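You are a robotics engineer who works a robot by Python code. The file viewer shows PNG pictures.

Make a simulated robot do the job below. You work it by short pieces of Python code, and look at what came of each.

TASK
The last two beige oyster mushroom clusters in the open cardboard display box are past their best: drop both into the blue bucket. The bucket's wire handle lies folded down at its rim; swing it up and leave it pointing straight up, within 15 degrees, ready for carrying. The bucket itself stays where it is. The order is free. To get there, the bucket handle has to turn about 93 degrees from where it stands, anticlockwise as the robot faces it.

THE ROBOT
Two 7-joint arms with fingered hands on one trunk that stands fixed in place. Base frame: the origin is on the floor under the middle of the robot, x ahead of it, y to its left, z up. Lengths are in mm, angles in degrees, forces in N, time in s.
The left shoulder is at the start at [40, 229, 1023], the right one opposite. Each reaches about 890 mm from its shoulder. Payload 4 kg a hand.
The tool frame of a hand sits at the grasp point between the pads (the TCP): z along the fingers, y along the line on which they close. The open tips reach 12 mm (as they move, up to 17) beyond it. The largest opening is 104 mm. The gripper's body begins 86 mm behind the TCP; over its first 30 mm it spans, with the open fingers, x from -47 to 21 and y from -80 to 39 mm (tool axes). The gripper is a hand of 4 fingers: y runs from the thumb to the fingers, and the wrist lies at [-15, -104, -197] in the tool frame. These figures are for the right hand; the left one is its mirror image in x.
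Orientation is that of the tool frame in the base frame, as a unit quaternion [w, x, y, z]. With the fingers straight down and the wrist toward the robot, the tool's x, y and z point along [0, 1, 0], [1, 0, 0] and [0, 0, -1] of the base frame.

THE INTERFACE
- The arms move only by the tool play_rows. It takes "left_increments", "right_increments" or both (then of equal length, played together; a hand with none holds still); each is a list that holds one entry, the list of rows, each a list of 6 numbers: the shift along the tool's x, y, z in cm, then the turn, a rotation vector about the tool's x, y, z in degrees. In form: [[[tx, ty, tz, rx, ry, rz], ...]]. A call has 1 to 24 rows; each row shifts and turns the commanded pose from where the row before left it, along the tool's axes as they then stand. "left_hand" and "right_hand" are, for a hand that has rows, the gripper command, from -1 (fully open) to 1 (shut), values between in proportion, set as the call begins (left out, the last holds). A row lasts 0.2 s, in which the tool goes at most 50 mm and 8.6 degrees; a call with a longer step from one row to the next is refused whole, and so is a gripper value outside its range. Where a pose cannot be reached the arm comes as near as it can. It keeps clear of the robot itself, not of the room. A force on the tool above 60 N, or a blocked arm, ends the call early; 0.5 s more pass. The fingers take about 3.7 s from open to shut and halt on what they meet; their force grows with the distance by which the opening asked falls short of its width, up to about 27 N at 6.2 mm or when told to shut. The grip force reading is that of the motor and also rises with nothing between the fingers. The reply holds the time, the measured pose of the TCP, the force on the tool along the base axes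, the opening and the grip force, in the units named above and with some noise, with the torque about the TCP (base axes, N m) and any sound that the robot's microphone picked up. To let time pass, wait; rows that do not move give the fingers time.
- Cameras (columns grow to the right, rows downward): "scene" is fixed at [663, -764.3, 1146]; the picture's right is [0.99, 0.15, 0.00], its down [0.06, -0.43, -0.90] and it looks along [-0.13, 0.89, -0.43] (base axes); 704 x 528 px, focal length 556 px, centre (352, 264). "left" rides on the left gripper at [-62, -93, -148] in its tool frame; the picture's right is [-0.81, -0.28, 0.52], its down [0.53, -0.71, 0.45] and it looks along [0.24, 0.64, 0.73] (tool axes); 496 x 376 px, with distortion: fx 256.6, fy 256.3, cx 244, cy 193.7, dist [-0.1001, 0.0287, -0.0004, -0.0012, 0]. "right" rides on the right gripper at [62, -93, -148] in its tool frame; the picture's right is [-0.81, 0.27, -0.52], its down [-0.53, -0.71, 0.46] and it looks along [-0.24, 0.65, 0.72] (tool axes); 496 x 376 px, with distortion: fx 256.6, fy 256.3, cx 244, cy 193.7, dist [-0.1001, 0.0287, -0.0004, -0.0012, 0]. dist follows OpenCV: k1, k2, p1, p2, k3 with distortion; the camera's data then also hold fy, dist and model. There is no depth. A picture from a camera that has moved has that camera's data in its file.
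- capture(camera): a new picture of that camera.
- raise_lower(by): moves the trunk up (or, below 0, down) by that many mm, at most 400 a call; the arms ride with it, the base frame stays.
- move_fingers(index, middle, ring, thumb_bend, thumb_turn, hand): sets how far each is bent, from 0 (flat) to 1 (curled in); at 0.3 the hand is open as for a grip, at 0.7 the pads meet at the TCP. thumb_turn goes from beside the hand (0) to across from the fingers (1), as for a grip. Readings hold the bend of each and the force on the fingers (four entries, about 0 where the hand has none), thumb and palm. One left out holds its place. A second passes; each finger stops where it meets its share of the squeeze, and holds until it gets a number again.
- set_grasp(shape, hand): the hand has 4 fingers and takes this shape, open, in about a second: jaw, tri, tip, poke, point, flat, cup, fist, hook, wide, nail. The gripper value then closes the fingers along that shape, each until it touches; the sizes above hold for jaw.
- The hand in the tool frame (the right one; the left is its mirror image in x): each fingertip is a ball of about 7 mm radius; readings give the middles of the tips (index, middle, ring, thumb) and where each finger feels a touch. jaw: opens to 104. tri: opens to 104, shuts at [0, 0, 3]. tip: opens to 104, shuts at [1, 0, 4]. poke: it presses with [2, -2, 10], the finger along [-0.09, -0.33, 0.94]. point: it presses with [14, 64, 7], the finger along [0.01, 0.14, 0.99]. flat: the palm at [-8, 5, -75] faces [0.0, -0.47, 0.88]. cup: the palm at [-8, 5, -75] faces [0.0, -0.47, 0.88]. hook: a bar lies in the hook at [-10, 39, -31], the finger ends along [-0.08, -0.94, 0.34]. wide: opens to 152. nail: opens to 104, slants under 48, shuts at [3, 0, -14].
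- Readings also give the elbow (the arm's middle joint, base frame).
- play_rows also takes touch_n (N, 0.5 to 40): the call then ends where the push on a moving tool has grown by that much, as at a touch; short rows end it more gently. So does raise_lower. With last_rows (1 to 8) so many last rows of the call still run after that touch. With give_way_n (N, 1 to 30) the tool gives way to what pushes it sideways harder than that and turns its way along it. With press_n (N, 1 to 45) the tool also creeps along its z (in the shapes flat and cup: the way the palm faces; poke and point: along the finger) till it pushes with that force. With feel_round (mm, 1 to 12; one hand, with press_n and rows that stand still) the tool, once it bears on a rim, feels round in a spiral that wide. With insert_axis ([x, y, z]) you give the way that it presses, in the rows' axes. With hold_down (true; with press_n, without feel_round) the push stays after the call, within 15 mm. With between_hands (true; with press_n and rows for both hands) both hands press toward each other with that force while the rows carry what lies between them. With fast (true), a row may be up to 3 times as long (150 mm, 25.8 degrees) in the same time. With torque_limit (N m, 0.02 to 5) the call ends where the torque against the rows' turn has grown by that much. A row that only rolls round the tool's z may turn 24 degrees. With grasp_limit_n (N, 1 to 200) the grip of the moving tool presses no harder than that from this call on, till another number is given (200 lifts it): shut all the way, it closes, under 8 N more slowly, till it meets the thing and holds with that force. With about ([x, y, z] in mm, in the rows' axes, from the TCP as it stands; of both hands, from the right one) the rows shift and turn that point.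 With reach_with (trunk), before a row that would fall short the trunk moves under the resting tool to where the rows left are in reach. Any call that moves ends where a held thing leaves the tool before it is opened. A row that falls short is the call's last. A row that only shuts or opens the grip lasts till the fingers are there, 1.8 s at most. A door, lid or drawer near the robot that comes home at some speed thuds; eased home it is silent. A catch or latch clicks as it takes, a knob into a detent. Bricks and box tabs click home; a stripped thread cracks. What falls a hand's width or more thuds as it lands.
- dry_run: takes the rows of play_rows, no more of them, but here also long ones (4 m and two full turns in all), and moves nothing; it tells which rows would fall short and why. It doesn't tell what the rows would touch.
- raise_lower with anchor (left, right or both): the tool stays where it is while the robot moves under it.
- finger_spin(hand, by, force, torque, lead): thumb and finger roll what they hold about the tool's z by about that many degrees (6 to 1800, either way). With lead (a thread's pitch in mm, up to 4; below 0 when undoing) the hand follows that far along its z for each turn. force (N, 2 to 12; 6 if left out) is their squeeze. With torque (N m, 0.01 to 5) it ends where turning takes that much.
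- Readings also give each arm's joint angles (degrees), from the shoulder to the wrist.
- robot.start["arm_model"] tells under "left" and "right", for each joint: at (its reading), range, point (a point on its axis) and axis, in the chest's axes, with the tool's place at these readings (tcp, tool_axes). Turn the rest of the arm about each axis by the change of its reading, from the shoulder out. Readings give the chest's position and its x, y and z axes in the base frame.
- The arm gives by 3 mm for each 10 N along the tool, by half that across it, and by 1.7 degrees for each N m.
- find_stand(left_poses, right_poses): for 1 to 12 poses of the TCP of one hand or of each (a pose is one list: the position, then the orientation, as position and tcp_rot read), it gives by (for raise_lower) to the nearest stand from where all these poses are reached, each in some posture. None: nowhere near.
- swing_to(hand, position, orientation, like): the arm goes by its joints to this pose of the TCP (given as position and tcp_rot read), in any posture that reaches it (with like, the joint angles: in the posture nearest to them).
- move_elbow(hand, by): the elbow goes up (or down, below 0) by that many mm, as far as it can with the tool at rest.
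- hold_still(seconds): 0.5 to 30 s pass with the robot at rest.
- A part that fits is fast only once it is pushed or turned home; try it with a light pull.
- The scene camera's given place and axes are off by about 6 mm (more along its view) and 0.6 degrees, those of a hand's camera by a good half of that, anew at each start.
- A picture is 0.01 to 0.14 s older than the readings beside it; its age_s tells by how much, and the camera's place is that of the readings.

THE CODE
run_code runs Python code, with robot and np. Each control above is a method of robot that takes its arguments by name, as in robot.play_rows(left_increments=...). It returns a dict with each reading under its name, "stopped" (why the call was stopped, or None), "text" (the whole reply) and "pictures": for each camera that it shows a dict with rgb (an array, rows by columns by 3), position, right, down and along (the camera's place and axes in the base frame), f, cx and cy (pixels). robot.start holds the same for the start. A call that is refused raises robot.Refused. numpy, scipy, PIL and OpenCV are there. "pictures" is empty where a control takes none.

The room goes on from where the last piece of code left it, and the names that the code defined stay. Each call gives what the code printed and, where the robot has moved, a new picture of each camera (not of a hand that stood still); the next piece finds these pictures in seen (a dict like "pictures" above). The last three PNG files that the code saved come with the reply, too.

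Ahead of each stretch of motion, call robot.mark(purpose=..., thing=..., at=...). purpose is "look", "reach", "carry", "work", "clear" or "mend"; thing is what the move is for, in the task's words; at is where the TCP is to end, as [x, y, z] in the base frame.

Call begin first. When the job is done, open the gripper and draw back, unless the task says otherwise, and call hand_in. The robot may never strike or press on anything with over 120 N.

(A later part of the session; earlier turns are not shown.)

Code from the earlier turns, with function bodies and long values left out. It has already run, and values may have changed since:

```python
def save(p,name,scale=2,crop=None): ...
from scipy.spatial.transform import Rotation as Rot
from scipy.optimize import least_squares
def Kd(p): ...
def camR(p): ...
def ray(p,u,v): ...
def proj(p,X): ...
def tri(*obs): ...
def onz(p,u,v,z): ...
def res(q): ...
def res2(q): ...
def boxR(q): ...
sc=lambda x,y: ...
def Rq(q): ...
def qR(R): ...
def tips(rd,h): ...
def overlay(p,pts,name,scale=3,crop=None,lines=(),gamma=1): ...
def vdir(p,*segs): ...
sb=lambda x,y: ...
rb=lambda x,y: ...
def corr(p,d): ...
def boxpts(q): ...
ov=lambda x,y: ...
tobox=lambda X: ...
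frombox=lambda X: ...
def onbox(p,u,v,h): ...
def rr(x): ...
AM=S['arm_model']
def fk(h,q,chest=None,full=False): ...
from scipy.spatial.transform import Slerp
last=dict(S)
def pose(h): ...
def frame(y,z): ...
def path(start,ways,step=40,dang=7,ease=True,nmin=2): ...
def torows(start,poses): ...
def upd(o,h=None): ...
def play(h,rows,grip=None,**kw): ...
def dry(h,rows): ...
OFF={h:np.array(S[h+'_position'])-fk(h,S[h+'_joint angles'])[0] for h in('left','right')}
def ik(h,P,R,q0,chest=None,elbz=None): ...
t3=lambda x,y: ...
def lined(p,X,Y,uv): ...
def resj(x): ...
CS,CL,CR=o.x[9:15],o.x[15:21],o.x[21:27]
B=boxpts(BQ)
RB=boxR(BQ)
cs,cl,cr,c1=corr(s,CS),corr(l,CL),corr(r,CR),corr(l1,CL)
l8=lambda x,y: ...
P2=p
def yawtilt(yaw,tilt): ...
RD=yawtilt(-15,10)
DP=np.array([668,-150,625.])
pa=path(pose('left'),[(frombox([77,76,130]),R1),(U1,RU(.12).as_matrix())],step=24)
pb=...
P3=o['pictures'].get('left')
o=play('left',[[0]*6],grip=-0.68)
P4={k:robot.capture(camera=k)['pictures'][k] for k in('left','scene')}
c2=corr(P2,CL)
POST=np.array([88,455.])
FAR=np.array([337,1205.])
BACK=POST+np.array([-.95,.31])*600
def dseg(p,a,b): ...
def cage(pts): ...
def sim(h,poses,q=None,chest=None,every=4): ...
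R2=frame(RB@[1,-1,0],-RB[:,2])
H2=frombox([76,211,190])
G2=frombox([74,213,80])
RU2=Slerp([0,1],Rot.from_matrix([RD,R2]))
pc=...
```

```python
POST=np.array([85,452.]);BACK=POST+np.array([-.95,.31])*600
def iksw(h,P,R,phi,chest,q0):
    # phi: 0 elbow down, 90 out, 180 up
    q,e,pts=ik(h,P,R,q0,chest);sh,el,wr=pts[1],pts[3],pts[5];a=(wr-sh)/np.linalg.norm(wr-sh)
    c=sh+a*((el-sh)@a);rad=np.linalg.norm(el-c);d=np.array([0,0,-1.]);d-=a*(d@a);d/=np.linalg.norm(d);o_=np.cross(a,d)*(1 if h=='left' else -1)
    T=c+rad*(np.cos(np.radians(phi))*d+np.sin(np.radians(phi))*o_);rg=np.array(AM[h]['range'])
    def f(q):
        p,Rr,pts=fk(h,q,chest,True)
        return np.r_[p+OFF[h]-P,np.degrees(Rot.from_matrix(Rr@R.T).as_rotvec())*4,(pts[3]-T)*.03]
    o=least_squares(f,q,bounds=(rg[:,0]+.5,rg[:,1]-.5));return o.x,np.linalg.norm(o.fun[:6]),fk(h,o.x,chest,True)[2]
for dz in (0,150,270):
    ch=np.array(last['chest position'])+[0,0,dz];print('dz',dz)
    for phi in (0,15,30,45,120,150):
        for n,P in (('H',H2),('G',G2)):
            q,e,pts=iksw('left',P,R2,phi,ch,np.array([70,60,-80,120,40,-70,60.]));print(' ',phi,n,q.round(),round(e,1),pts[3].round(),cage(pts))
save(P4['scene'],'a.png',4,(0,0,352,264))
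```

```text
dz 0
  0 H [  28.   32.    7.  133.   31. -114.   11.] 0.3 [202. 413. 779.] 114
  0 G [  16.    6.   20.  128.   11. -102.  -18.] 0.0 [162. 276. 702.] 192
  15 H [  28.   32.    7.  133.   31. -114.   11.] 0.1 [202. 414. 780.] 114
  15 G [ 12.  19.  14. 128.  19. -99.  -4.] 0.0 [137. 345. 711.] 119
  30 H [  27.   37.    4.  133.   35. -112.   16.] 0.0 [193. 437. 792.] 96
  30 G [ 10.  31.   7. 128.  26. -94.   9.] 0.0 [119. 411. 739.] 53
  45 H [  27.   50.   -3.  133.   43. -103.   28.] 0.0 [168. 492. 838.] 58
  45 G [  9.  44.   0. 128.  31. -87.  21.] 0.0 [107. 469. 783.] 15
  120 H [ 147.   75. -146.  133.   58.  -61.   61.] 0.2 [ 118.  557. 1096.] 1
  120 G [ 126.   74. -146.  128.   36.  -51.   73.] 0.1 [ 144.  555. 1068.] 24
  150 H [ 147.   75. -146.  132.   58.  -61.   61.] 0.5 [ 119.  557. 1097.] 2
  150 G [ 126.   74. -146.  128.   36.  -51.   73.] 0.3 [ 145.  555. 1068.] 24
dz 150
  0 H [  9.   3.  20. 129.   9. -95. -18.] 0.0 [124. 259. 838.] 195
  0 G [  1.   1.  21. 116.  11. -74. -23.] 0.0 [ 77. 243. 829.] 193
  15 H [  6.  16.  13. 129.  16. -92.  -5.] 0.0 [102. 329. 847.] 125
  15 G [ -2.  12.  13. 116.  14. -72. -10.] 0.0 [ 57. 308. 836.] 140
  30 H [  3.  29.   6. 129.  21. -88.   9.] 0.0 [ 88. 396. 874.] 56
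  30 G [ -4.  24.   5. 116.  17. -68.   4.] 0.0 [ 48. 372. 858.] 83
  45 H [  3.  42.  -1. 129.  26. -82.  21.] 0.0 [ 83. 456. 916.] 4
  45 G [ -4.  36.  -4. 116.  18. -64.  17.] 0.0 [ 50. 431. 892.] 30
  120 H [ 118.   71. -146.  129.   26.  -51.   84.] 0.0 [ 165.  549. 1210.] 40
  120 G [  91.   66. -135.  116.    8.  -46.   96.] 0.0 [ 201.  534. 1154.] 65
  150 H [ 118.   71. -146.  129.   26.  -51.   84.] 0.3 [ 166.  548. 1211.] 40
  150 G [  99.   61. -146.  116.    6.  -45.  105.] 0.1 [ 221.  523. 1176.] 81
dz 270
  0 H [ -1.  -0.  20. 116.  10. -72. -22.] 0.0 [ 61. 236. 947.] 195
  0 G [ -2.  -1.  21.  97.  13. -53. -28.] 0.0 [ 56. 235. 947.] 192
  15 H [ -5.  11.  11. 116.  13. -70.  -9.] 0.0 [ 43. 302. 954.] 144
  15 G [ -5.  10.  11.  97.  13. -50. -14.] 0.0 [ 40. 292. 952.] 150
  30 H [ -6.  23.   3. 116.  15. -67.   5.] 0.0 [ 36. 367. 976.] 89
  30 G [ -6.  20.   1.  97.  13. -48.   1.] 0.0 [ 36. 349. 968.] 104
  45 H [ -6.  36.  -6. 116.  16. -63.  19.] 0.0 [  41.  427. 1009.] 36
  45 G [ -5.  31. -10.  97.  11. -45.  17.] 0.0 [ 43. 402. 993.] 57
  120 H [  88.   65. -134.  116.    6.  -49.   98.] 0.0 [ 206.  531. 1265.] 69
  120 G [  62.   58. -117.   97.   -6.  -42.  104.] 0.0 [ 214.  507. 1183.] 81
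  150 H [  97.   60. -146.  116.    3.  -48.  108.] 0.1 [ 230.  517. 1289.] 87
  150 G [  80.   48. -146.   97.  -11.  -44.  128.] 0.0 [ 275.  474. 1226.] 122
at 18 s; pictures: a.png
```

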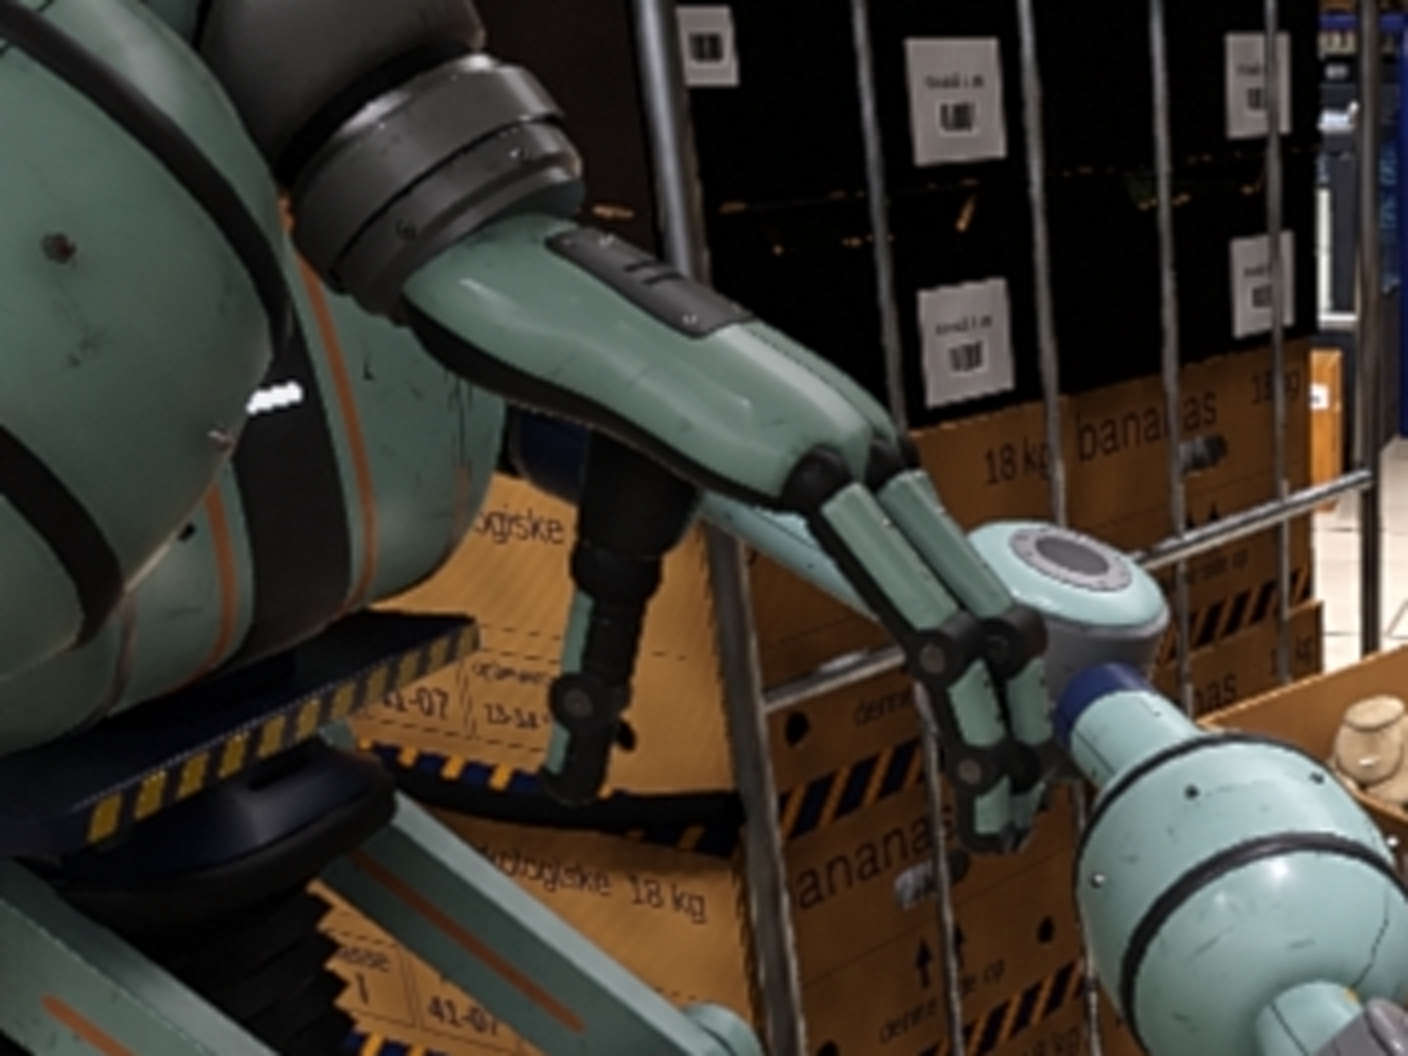

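```python
H2=frombox([76,211,195])
for dz in (180,220):
    ch=np.array(last['chest position'])+[0,0,dz];q0=np.array(last['left_joint angles'])
    qH,e,pts=iksw('left',H2,R2,10,ch,np.array([10,20,10,120,20,-80,0.]));print(dz,qH.round(),e)
    for t in np.linspace(0,1,11):
        P,R,pts=fk('left',q0+(qH-q0)*t,ch,True);P=P+OFF['left'];tp=P+np.array(last['left_fingertips'])@R.T
        print(round(t,1),P.round(),'tipz',tp[:,2].min().round(),'box',tobox(tp[3]).round(),tobox(tp[1]).round(),'elb',pts[3].round(),'wr',pts[5].round(),cage(pts))
```

```text
180 [  4.  10.  15. 127.  13. -89. -10.] 3.547002631637075e-05
0.0 [ 677. -149.  805.] tipz 797.0 box [-169. -215.  164.] [ -85. -331.  174.] elb [ 351.  145. 1076.] wr [ 532. -100.  988.] 228
0.1 [ 630. -175.  797.] tipz 795.0 box [-217. -198.  170.] [-141. -320.  169.] elb [ 340.  156. 1046.] wr [ 507. -107.  989.] 228
0.2 [ 599. -186.  807.] tipz 808.0 box [-241. -183.  187.] [-172. -309.  181.] elb [ 326.  169. 1016.] wr [ 492. -100. 1000.] 228
0.3 [ 586. -177.  826.] tipz 827.0 box [-240. -167.  206.] [-174. -294.  199.] elb [308. 183. 988.] wr [ 487.  -78. 1015.] 228
0.4 [ 585. -148.  845.] tipz 845.0 box [-217. -146.  220.] [-151. -273.  216.] elb [287. 198. 962.] wr [ 486.  -39. 1029.] 228
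0.5 [591. -97. 860.] tipz 857.0 box [-178. -114.  227.] [-108. -239.  225.] elb [262. 213. 937.] wr [ 486.   14. 1039.] 226
0.6 [596. -28. 866.] tipz 862.0 box [-130.  -69.  224.] [ -53. -190.  225.] elb [234. 230. 916.] wr [ 480.   78. 1044.] 223
0.7 [592.  57. 866.] tipz 861.0 box [-79.  -8. 215.] [   6. -123.  217.] elb [202. 247. 897.] wr [ 464.  147. 1045.] 217
0.8 [573. 151. 863.] tipz 858.0 box [-33.  70. 204.] [ 61. -39. 206.] elb [167. 264. 883.] wr [ 435.  218. 1045.] 203
0.9 [537. 248. 861.] tipz 857.0 box [  3. 161. 197.] [105.  60. 198.] elb [130. 282. 873.] wr [ 394.  283. 1049.] 176
1.0 [483. 341. 866.] tipz 864.0 box [ 26. 262. 201.] [134. 168. 198.] elb [ 92. 299. 868.] wr [ 342.  337. 1059.] 153
220 [ -0.   9.  15. 123.  12. -81. -11.] 3.5012242295718695e-05
0.0 [ 677. -149.  845.] tipz 837.0 box [-163. -215.  204.] [ -79. -331.  214.] elb [ 351.  145. 1116.] wr [ 532. -100. 1028.] 228
0.1 [ 628. -177.  834.] tipz 832.0 box [-213. -199.  206.] [-138. -321.  205.] elb [ 339.  155. 1084.] wr [ 506. -107. 1025.] 228
0.2 [ 597. -190.  840.] tipz 841.0 box [-240. -184.  220.] [-172. -310.  214.] elb [ 323.  167. 1053.] wr [ 491. -101. 1032.] 228
0.3 [ 582. -183.  856.] tipz 856.0 box [-241. -169.  235.] [-177. -297.  230.] elb [ 303.  180. 1023.] wr [ 484.  -79. 1043.] 228
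0.4 [ 581. -156.  871.] tipz 870.0 box [-221. -148.  246.] [-156. -276.  243.] elb [280. 194. 996.] wr [ 484.  -42. 1053.] 228
0.5 [ 588. -107.  881.] tipz 878.0 box [-184. -119.  248.] [-114. -244.  248.] elb [253. 209. 970.] wr [ 483.    9. 1057.] 227
0.6 [593. -38. 883.] tipz 878.0 box [-136.  -75.  241.] [ -59. -196.  243.] elb [222. 224. 948.] wr [ 478.   72. 1057.] 224
0.7 [590.  47. 878.] tipz 872.0 box [-85. -14. 227.] [   0. -129.  230.] elb [188. 241. 930.] wr [ 462.  141. 1054.] 219
0.8 [573. 143. 870.] tipz 864.0 box [-38.  64. 211.] [ 56. -44. 214.] elb [150. 257. 916.] wr [ 434.  212. 1050.] 205
0.9 [537. 243. 864.] tipz 859.0 box [  0. 157. 200.] [102.  56. 201.] elb [111. 273. 907.] wr [ 393.  279. 1051.] 180
1.0 [483. 341. 866.] tipz 864.0 box [ 26. 262. 201.] [134. 168. 198.] elb [ 69. 290. 903.] wr [ 342.  337. 1059.] 158
at 18 s; pictures: none, as the robot has not moved
```

```python
robot.mark(purpose="reach",thing="second oyster mushroom cluster",at=[float(v) for v in G2.round()])
o=upd(robot.raise_lower(by=190));print(o['stopped'])
if o['stopped'] is None:
    qH,e,pts=iksw('left',H2,R2,10,np.array(last['chest position']),np.array([10,20,10,120,20,-80,0.]))
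    o=upd(robot.swing_to(hand='left',position=[float(v) for v in H2],orientation=[float(v) for v in qR(R2)],like=[float(v) for v in qH]),'left');print(o['stopped'])
    P5={k:robot.capture(camera=k)['pictures'][k] for k in('left','scene')};S5=dict(last)
    save(P5['left'],'a.png',3);save(P5['left'],'b.png',7,(190,195,380,376))
```

```text
clock: 21.3
left_position: [671.1, -147.4, 811.3]
left_tcp_rot: [0.067, 0.789, 0.609, 0.051]
left_contact_force: [0.1, 0.2, 0.8]
left_wrist_torque: [0.02, -0.01, -0.02]
left_gripper_width: 127.8
left_grip_force: 0.1
left_shape: wide
left_bend: [0.24, 0.24, 0.22, 0.0, 1.0]
left_finger forces: [0.0, 0.0, 0.0, 0.1, 0.0, 0.0]
left_fingertips: [[-6.1, 70.5, -5.8], [10.6, 71.5, -2.9], [28.4, 70.3, -7.2], [0.7, -70.8, -5.5]]
left_joint angles: [68.2, -8.7, -94.6, 48.1, 29.2, -47.5, 68.2]
left_elbow: [352.5, 145.6, 1086.5]
right_position: [427.7, -266.0, 1159.0]
right_tcp_rot: [0.001, 0.707, 0.707, -0.002]
right_contact_force: [-0.6, -0.4, 0.2]
right_wrist_torque: [-0.02, 0.0, 0.04]
right_gripper_width: 103.6
right_grip_force: 0.1
right_shape: jaw
right_bend: [0.3, 0.3, 0.3, 0.3, 0.97]
right_finger forces: [0.1, 0.0, 0.0, 0.0, 0.1, 0.0]
right_fingertips: [[6.0, 57.4, 2.6], [-11.0, 59.4, 3.8], [-27.3, 58.1, 0.8], [-1.1, -58.1, 2.3]]
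right_joint angles: [66.6, 57.7, -28.1, 135.5, 72.8, -113.1, 57.6]
right_elbow: [231.5, -512.0, 1159.3]
trunk travel left (down, up): [-418.0, 89.0]
chest position: [15.6, 0.1, 1212.3]
chest axes: [[0.9999, 0.0, -0.0139], [0.0, 1.0, 0.0001], [0.0139, -0.0001, 0.9999]]
None
clock: 25.3
left_position: [483.6, 342.4, 866.4]
left_tcp_rot: [-0.001, 0.71, 0.7, 0.077]
left_contact_force: [0.5, -0.1, 1.0]
left_wrist_torque: [0.01, -0.04, -0.02]
left_gripper_width: 127.8
left_grip_force: 0.0
left_shape: wide
left_bend: [0.24, 0.24, 0.22, 0.0, 1.0]
left_finger forces: [0.0, 0.0, 0.0, 0.0, 0.0, 0.0]
left_fingertips: [[-6.1, 70.5, -5.8], [10.6, 71.5, -2.9], [28.4, 70.3, -7.2], [0.7, -70.8, -5.5]]
left_joint angles: [0.9, 18.4, 9.9, 125.3, 16.0, -83.4, -1.4]
left_elbow: [76.5, 342.5, 887.7]
trunk travel left (down, up): [-418.0, 89.0]
chest position: [17.1, -0.0, 1211.6]
chest axes: [[0.9999, 0.0, -0.0133], [0.0, 1.0, 0.0], [0.0133, 0.0, 0.9999]]
None
at 25 s; pictures: scene, right, left, a.png, b.png
```

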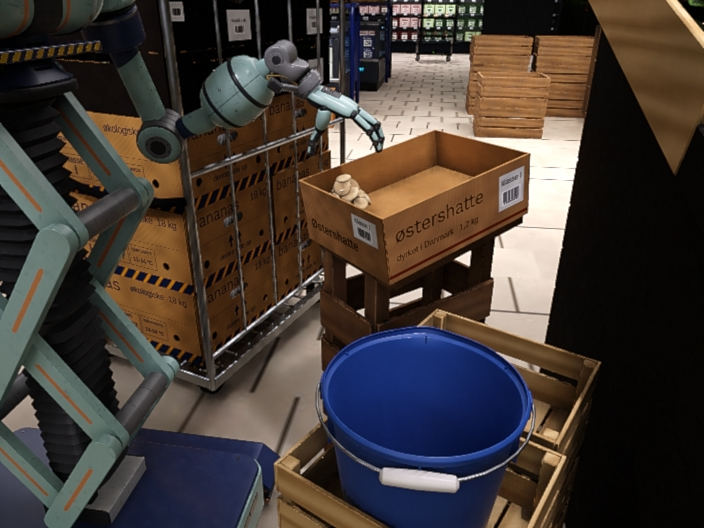

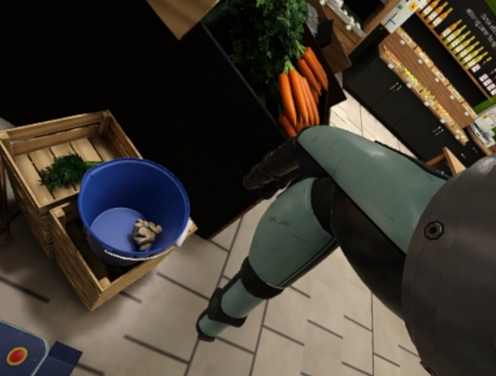

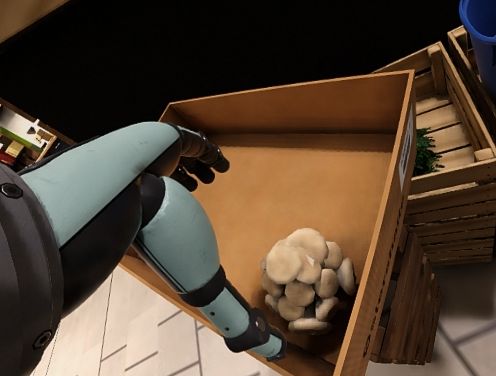

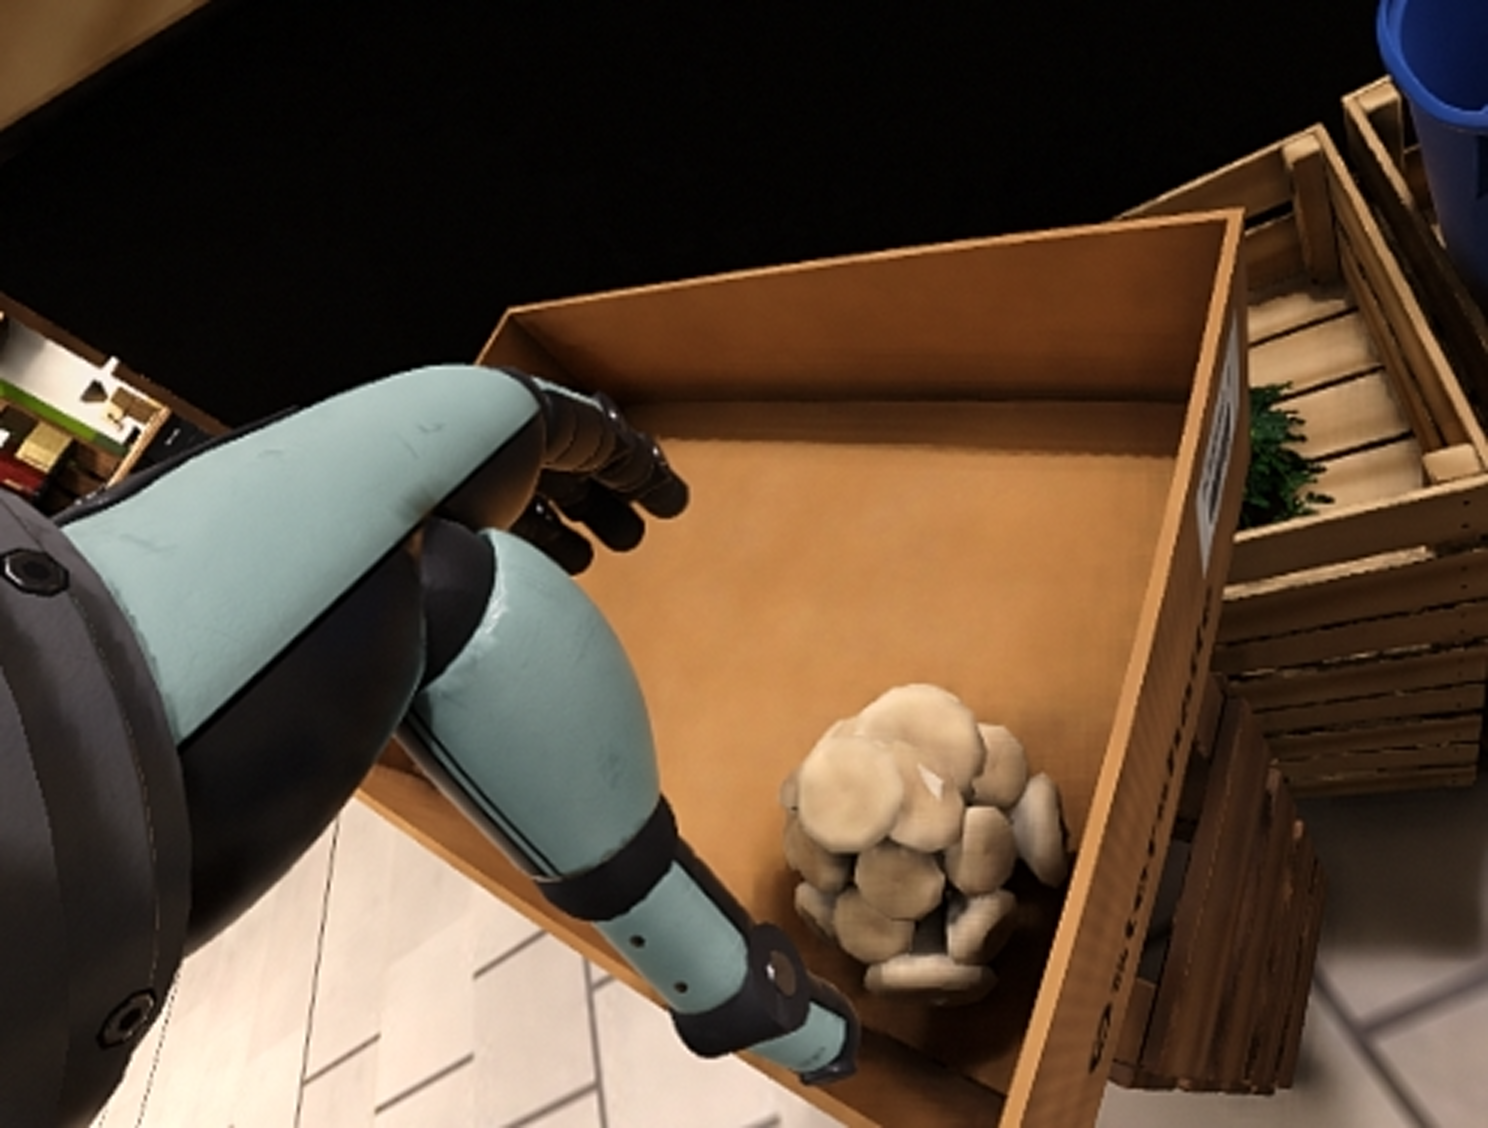

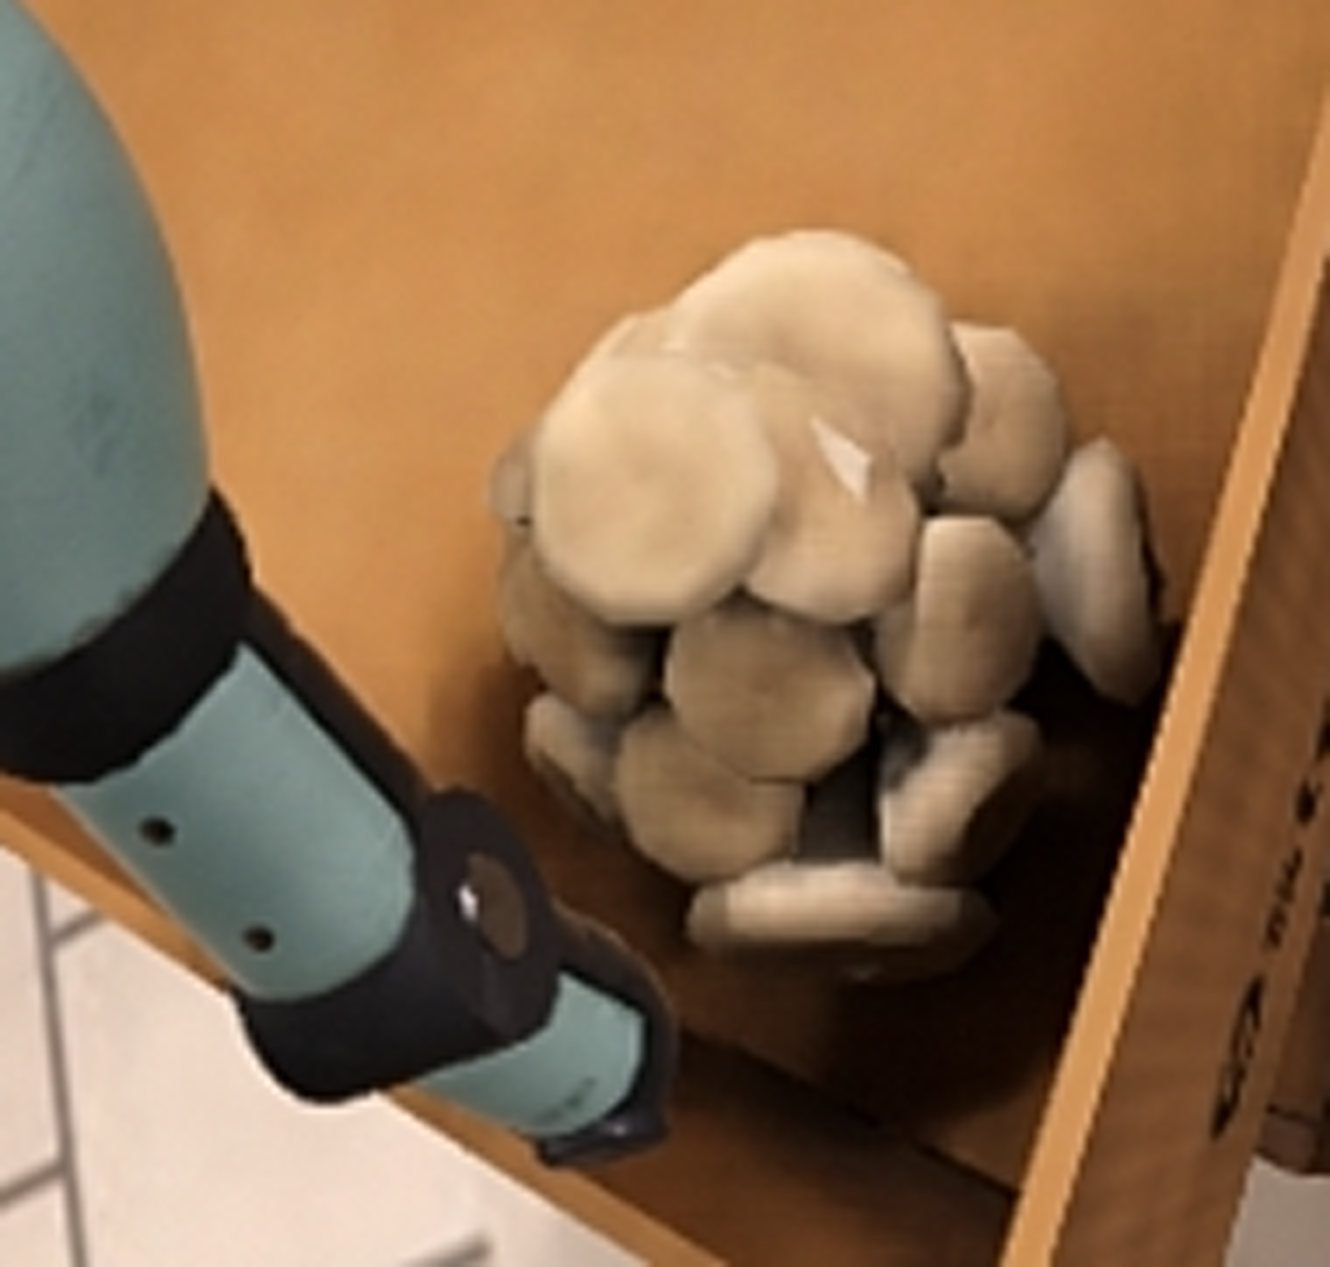

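```python
R5=seen['right'];c5=corr(P5['left'],CL);l7=lambda x,y:(190+x/7-.43,195+y/7-.43);s8=lambda x,y:(290+x/8-.44,120+y/8-.44)
for n,a,b in [('top',(430,465),(655,480)),('white',(413,566),(845,460)),('cap',(510,560),(850,300))]:
    t=tri((cs,*s8(*a)),(c5,*l7(*b)));print(n,t,tobox(t[0]).round())
print('corner check',proj(c5,[B['A'],B['B']])*3, onbox(c5,*t3(357,797),139.2),onbox(c5,*t3(868,1125),139.2),onbox(c5,*t3(1022,1120),139.2))
for x,y in [(690,920),(850,930),(995,925),(1035,730),(1140,700),(1160,600),(1105,440),(1000,325),(490,480),(525,720),(600,820)]: print((x,y),onbox(c5,*l7(x,y),84))
print(tobox(last['left_position']),tobox(tips(last,'left')).round())
save(P5['scene'],'a.png',5,(90,20,400,240))
```

```text
top (array([479.6, 341.7, 811.7]), [0.7, 0.7]) [ 65. 213. 141.]
white (array([478.8, 325.2, 790. ]), [0.6, 0.6]) [ 50. 202. 122.]
cap (array([501.6, 316.7, 792.5]), [4.4, 4.4]) [ 61. 180. 123.]
corner check [[1239.41474503  204.99627632]
 [ 504.00664596  308.60655249]] [286.6 287.4 139.2] [ 31.6 286.7 139.2] [ -0.  269.5 139.2]
(690, 920) [ 65.4 263.4  84. ]
(850, 930) [ 44.2 255.7  84. ]
(995, 925) [ 26.7 247.7  84. ]
(1035, 730) [ 29. 223.  84.]
(1140, 700) [ 17.4 214.9  84. ]
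(1160, 600) [ 18.3 201.9  84. ]
(1105, 440) [ 30.8 183.2  84. ]
(1000, 325) [ 49.4 170.9  84. ]
(490, 480) [120.7 216.   84. ]
(525, 720) [ 99.9 247.9  84. ]
(600, 820) [ 83.  256.4  84. ]
[ 77.32610284 211.01358279 194.96065864] [[123. 157. 200.]
 [135. 168. 197.]
 [147. 182. 202.]
 [ 28. 261. 201.]]
at 25 s; pictures: a.png
```

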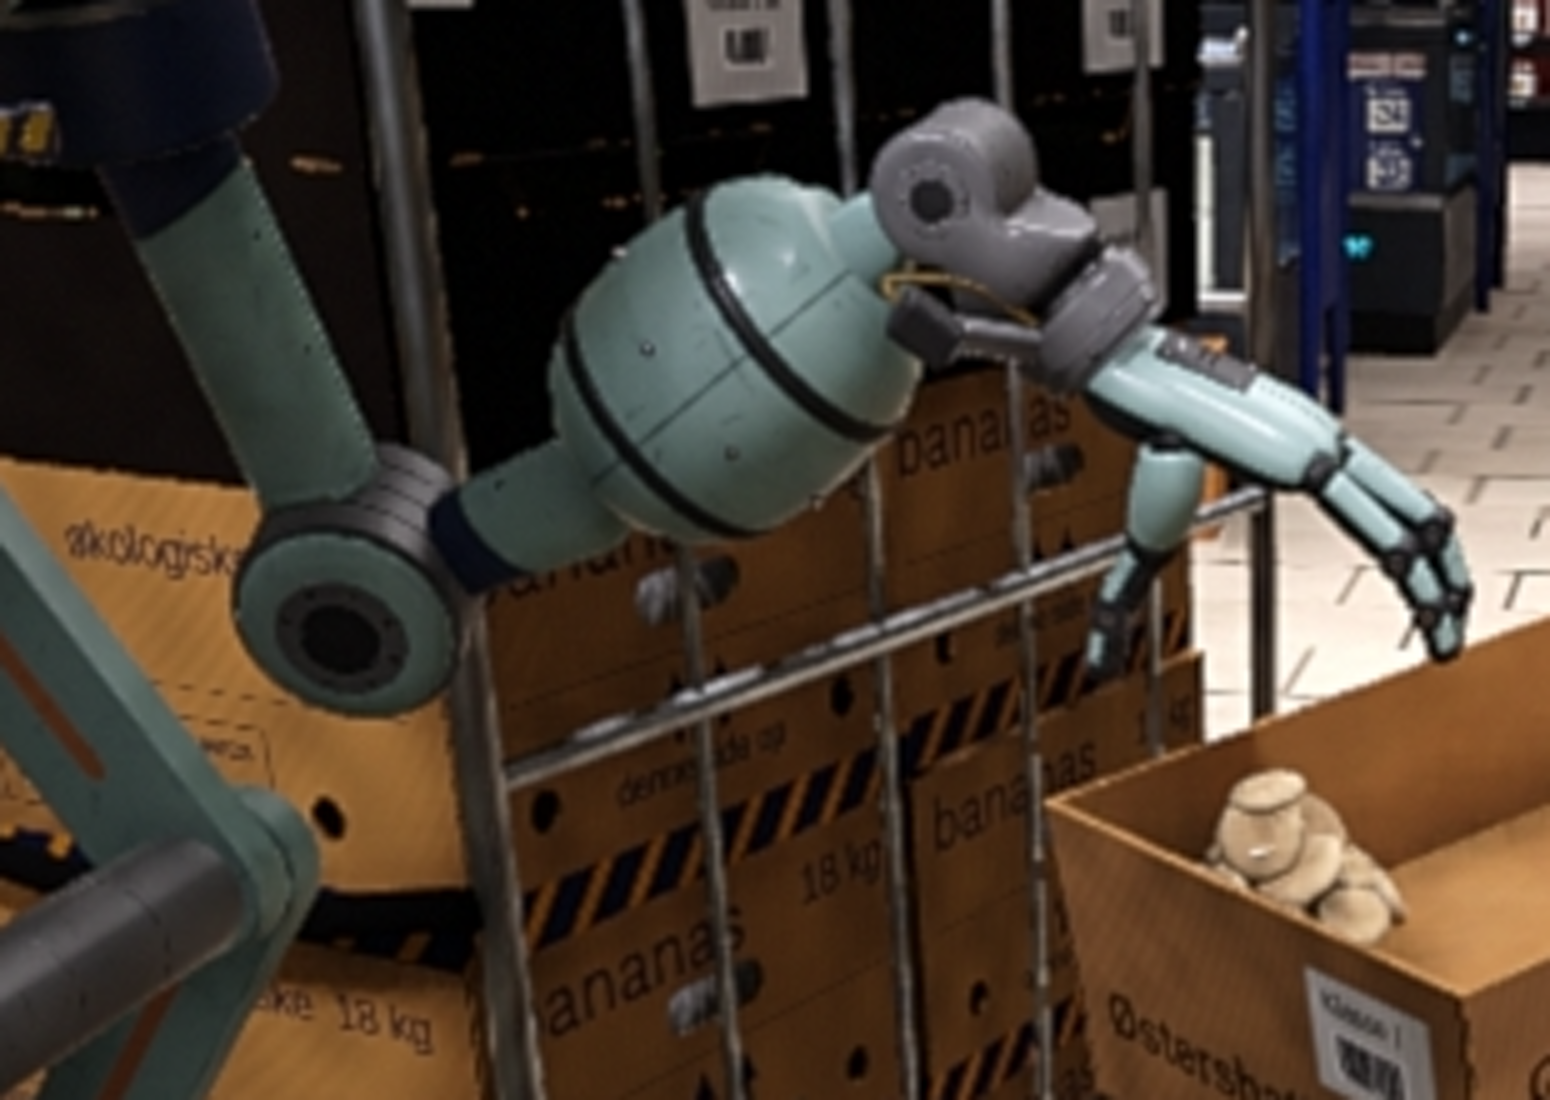

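```python
a=np.radians(51);R2=frame(RB@[np.cos(a),-np.sin(a),0],-RB[:,2]);G2=frombox([66.7,210,78])
robot.mark(purpose="reach",thing="second oyster mushroom cluster",at=[float(v) for v in G2.round()])
M2=frombox([67.5,209.5,150])
pp=path(pose('left'),[(M2,R2)],step=20)
o=play('left',torows(pose('left'),pp));print(o['stopped'],tobox(last['left_position']).round(),tobox(tips(last,'left')).round())
if o['stopped'] is None and last['left_elbow'][1]<352:
    pp=path(pose('left'),[(G2,R2)],step=15,ease=False)
    o=play('left',torows(pose('left'),pp),touch_n=5);print(o['stopped'],tobox(last['left_position']).round(),tobox(tips(last,'left')).round())
p=robot.capture(camera='left')['pictures']['left'];save(p,'a.png',3)
```

```text
clock: 26.4
left_position: [481.6, 338.1, 820.4]
left_tcp_rot: [-0.003, 0.747, 0.66, 0.081]
left_contact_force: [0.2, 0.0, -0.6]
left_wrist_torque: [0.02, 0.02, -0.01]
left_gripper_width: 127.8
left_grip_force: 0.1
left_shape: wide
left_bend: [0.24, 0.24, 0.22, 0.0, 1.0]
left_finger forces: [0.1, 0.0, 0.1, 0.0, 0.0, 0.0]
left_fingertips: [[-6.1, 70.5, -5.8], [10.6, 71.5, -2.9], [28.4, 70.3, -7.2], [0.7, -70.8, -5.5]]
left_joint angles: [-3.1, 19.5, 8.7, 120.1, 19.7, -74.0, -7.0]
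left_elbow: [54.6, 348.1, 887.5]
left joints allow a turn about the tool's z of: [210.0, -50.0]
trunk travel left (down, up): [-418.0, 89.0]
chest position: [17.1, 0.1, 1211.7]
chest axes: [[0.9999, 0.0, -0.0133], [0.0, 1.0, -0.0001], [0.0133, 0.0001, 0.9999]]
None [ 66. 209. 150.] [[105. 151. 156.]
 [119. 160. 153.]
 [132. 172. 158.]
 [ 22. 265. 155.]]
clock: 29.7
left_position: [491.6, 347.5, 750.2]
left_tcp_rot: [-0.003, 0.747, 0.66, 0.081]
left_contact_force: [1.1, -0.6, 0.2]
left_wrist_torque: [0.01, 0.02, -0.01]
left_gripper_width: 127.8
left_grip_force: 0.1
left_shape: wide
left_bend: [0.24, 0.24, 0.22, 0.0, 1.0]
left_finger forces: [0.1, 0.1, 0.0, 0.0, 0.0, 0.2]
left_fingertips: [[-6.1, 70.5, -5.8], [10.6, 71.5, -2.9], [28.4, 70.3, -7.2], [0.7, -70.8, -5.5]]
left_joint angles: [-4.9, 18.2, 7.2, 108.8, 19.2, -61.1, -10.2]
left_elbow: [41.5, 342.7, 881.5]
left joints allow a turn about the tool's z of: [200.0, -40.0]
trunk travel left (down, up): [-418.0, 89.0]
chest position: [17.1, -0.0, 1211.7]
chest axes: [[0.9999, 0.0, -0.0134], [0.0, 1.0, 0.0], [0.0134, 0.0, 0.9999]]
None [ 68. 209.  79.] [[108. 150.  85.]
 [121. 160.  82.]
 [134. 172.  86.]
 [ 24. 265.  84.]]
at 30 s; pictures: scene, left, a.png
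```

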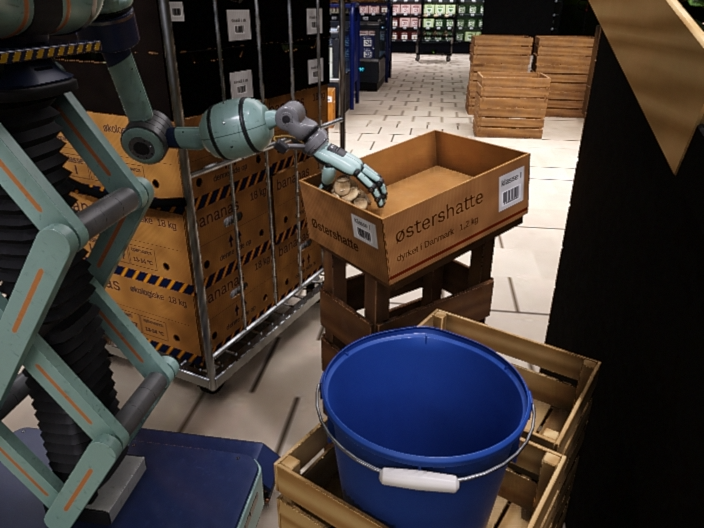

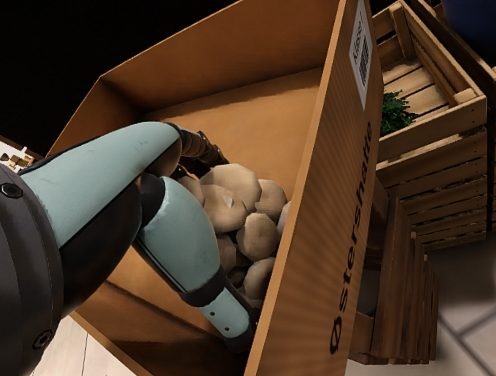

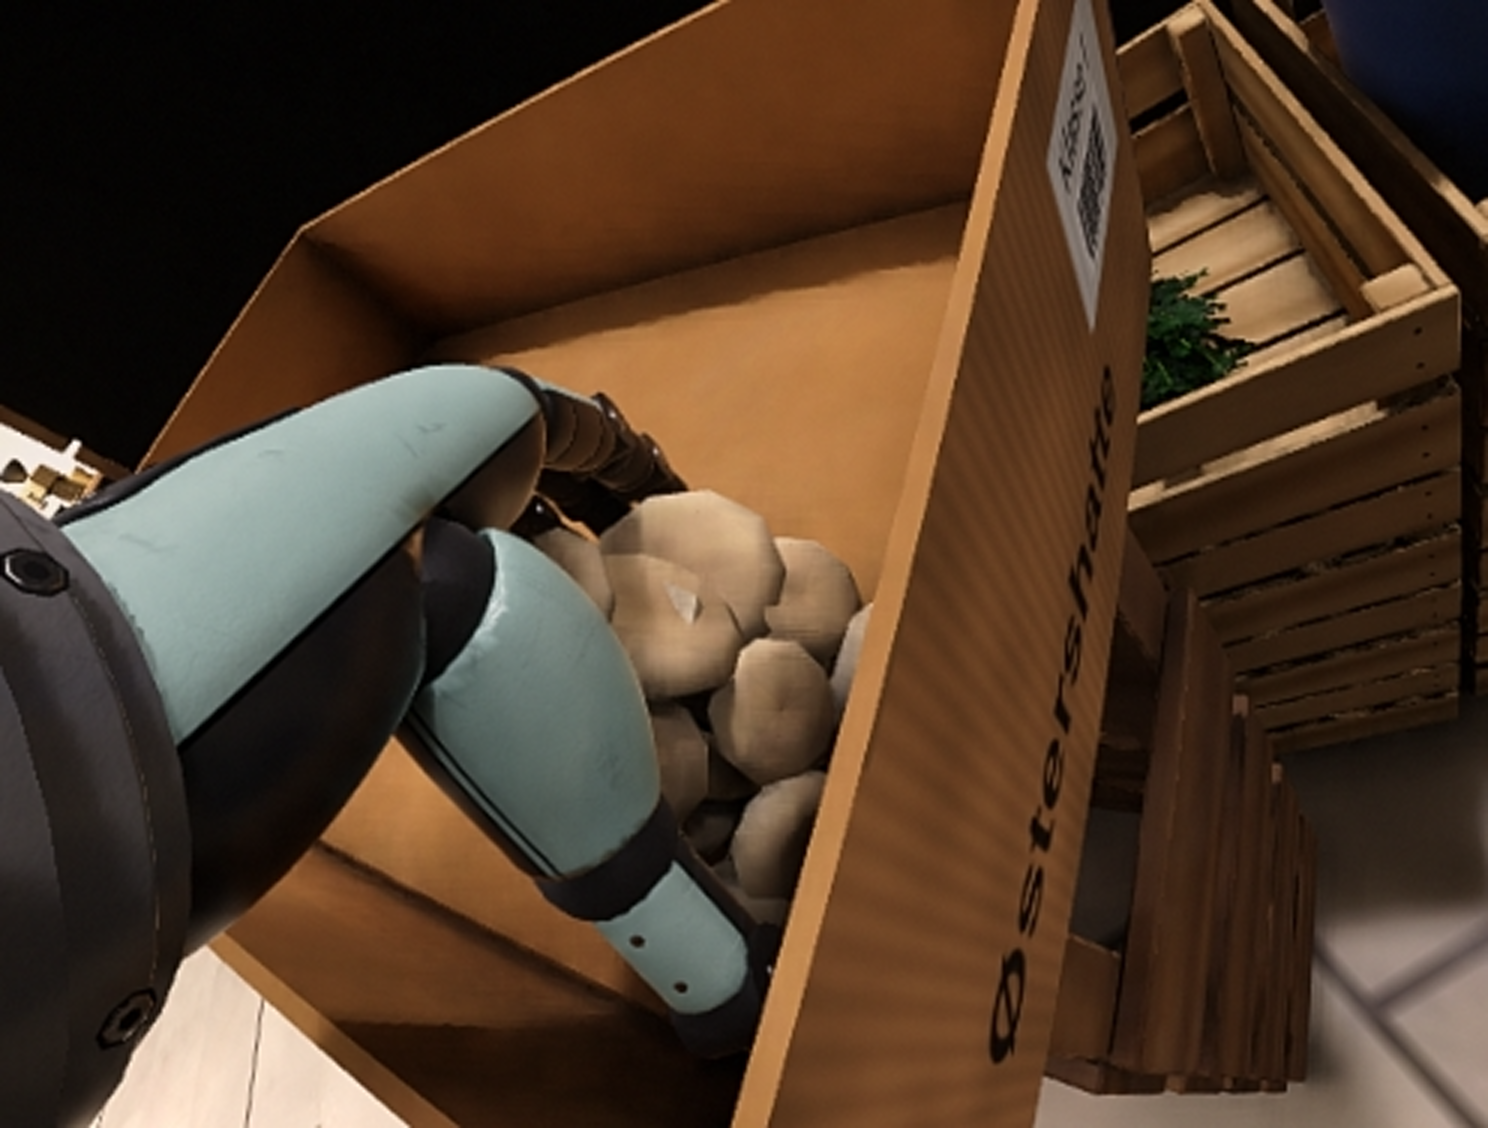

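```python
o=play('left',[[0]*6],grip=1,grasp_limit_n=10);print(o['stopped'])
U2=frombox([84,200,200]);RU2=Slerp([0,1],Rot.from_matrix([R2,RD]));DP2=np.array([666,-140,875.])
pa=path(pose('left'),[(frombox([73,207,130]),R2),(U2,R2)],step=24)
pb=path(pa[-1],[(np.array([590,130,885.]),RU2(.5).as_matrix()),(DP2,RD)],step=42)
print(len(pa),len(pb));q=sim('left',pa,every=2);q=sim('left',pb,q,every=2)
o=dry('left',torows(pose('left'),pa+pb))
PIV=np.array([670.,-157.5,663.])
def hR(th,yaw=32):
    t=np.radians(th);rad=np.array([0,-np.cos(t),np.sin(t)]);tan=np.array([0,np.sin(t),np.cos(t)]);y=np.radians(yaw)
    return frame(tan,-rad*np.cos(y)+np.array([1,0,0])*np.sin(y))
def hP(th,rad,x=648):
    t=np.radians(th);return np.array([x,PIV[1]-rad*np.cos(t),PIV[2]+rad*np.sin(t)])
ch=np.array(last['chest position'])+[0,0,-270];Pr,Rr=pose('right');Pr=Pr+[0,0,-270]
pr=path((Pr,Rr),[(np.array([630,-345,680.]),hR(30)),(np.array([648,-290,662.]),hR(30))]);print(len(pr))
q=sim('right',pr,chest=ch,every=2);q=sim('right',[(hP(t,144),hR(t)) for t in range(30,91,10)],q,chest=ch,every=2)
```

```text
clock: 32.0
left_position: [490.8, 347.5, 749.5]
left_tcp_rot: [-0.004, 0.747, 0.66, 0.081]
left_contact_force: [1.1, 0.0, 0.8]
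left_mean force: [-0.31, -0.24, 0.51]
left_wrist_torque: [0.0, 0.04, 0.04]
left_gripper_width: 95.9
left_grip_force: 10.1
left_shape: wide
left_bend: [0.37, 0.37, 0.41, 0.33, 0.98]
left_finger forces: [4.6, 2.4, 1.3, 0.0, 7.2, 0.0]
left_fingertips: [[-5.4, 51.0, 3.5], [11.4, 49.4, 3.9], [27.5, 46.1, -0.3], [-0.4, -57.6, 1.7]]
left_touch: [[-5.6, 45.7, -2.9], [10.8, 45.3, 4.1], [25.4, 41.6, 3.0], [1.5, -54.4, 4.5]]
left_joint angles: [-4.8, 18.3, 7.2, 108.9, 19.1, -61.4, -10.1]
left_elbow: [41.5, 339.1, 883.4]
left joints allow a turn about the tool's z of: [200.0, -40.0]
trunk travel left (down, up): [-418.0, 89.0]
chest position: [17.1, -0.1, 1211.7]
chest axes: [[0.9999, 0.0, -0.0134], [0.0, 1.0, 0.0001], [0.0134, -0.0001, 0.9999]]
None
7 14
1 [491. 345. 780.] [ -5.  19.   8. 115.  20. -68.  -8.] 0.0 elb [ 47. 346. 887.] wr [352. 351. 974.] cage 105
3 [491. 342. 821.] [ -2.  20.   9. 120.  20. -75.  -6.] 0.0 elb [ 61. 353. 890.] wr [ 352.  349. 1015.] cage 100
5 [494. 339. 862.] [  2.  22.   9. 123.  22. -83.  -5.] 0.0 elb [ 83. 361. 895.] wr [ 355.  346. 1056.] cage 91
6 [495. 339. 872.] [  3.  22.   9. 124.  22. -84.  -4.] 0.0 elb [ 90. 363. 897.] wr [ 357.  345. 1066.] cage 89
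1 [523. 286. 878.] [  9.  18.   1. 122.  16. -86.  -1.] 0.0 elb [123. 335. 893.] wr [ 383.  298. 1071.] cage 123
3 [556. 215. 883.] [ 15.  12.  -7. 117.   9. -86.   2.] 0.0 elb [162. 294. 894.] wr [ 415.  234. 1074.] cage 175
5 [585. 143. 885.] [ 21.   5. -14. 110.   3. -85.   5.] 0.0 elb [192. 251. 900.] wr [ 443.  170. 1075.] cage 215
7 [611.  69. 885.] [ 25.  -2. -20. 102.  -2. -82.   8.] 0.0 elb [215. 207. 913.] wr [ 468.  102. 1073.] cage 227
9 [634.  -6. 883.] [ 30.  -9. -24.  90.  -7. -77.  12.] 0.0 elb [236. 163. 933.] wr [ 490.   33. 1070.] cage 227
11 [654. -82. 879.] [ 35. -16. -26.  76. -11. -70.  17.] 0.0 elb [255. 120. 961.] wr [ 510.  -37. 1064.] cage 227
13 [ 666. -140.  875.] [ 41. -22. -27.  63. -13. -64.  22.] 0.0 elb [269.  88. 991.] wr [ 522.  -90. 1059.] cage 227
every row is in reach
left fingertips at the last pose, as now bent (base frame): [[714.0, -158.0, 882.0], [718.0, -141.0, 882.0], [717.0, -125.0, 885.0], [612.0, -125.0, 865.0]]
16
1 [ 454. -289.  861.] [ 50.  68. -20. 135.  70. -91.  45.] 0.0 elb [ 166. -546.  876.] wr [ 316. -327. 1050.] cage 682
3 [ 487. -313.  827.] [ 28.  86. -17. 131.  70. -51.  35.] 0.0 elb [  83. -572.  929.] wr [ 329. -382.  989.] cage 682
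5 [ 519. -329.  794.] [ 21.  92. -25. 123.  78. -21.  15.] 0.0 elb [  69. -574.  951.] wr [ 351. -431.  926.] cage 682
7 [ 549. -338.  763.] [  3.  76.  -6. 111. 115. -23. -41.] 0.0 elb [  78. -562.  857.] wr [ 382. -472.  862.] cage 682
9 [ 577. -343.  734.] [ 10.  55.  -2.  95. 124. -43. -70.] 0.0 elb [ 108. -511.  753.] wr [ 422. -506.  799.] cage 682
11 [ 604. -345.  706.] [ 21.  43.  -2.  75. 130. -63. -92.] 0.0 elb [ 161. -464.  717.] wr [ 470. -532.  739.] cage 682
13 [ 630. -345.  680.] [  37.   35.   -6.   44.  132.  -86. -111.] 0.0 elb [ 239. -424.  735.] wr [ 526. -550.  683.] cage 682
15 [ 648. -290.  662.] [  37.   30.   -7.   47.  130.  -81. -112.] 0.0 elb [ 246. -398.  719.] wr [ 543. -495.  666.] cage 682
1 [ 648. -268.  756.] [ 37.  37. -11.  70. 123. -69. -95.] 0.0 elb [ 234. -433.  738.] wr [ 543. -470.  795.] cage 682
3 [ 648. -230.  788.] [ 46.  42. -22.  83. 106. -65. -80.] 0.0 elb [ 252. -451.  778.] wr [ 543. -409.  894.] cage 682
5 [ 648. -183.  805.] [ 58.  40. -35.  90.  87. -70. -65.] 0.0 elb [ 290. -437.  818.] wr [ 543. -317.  966.] cage 682
6 [ 648. -158.  807.] [ 64.  36. -41.  92.  78. -75. -60.] 0.0 elb [ 313. -418.  836.] wr [ 543. -263.  989.] cage 682
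at 32 s; pictures: scene, left
```

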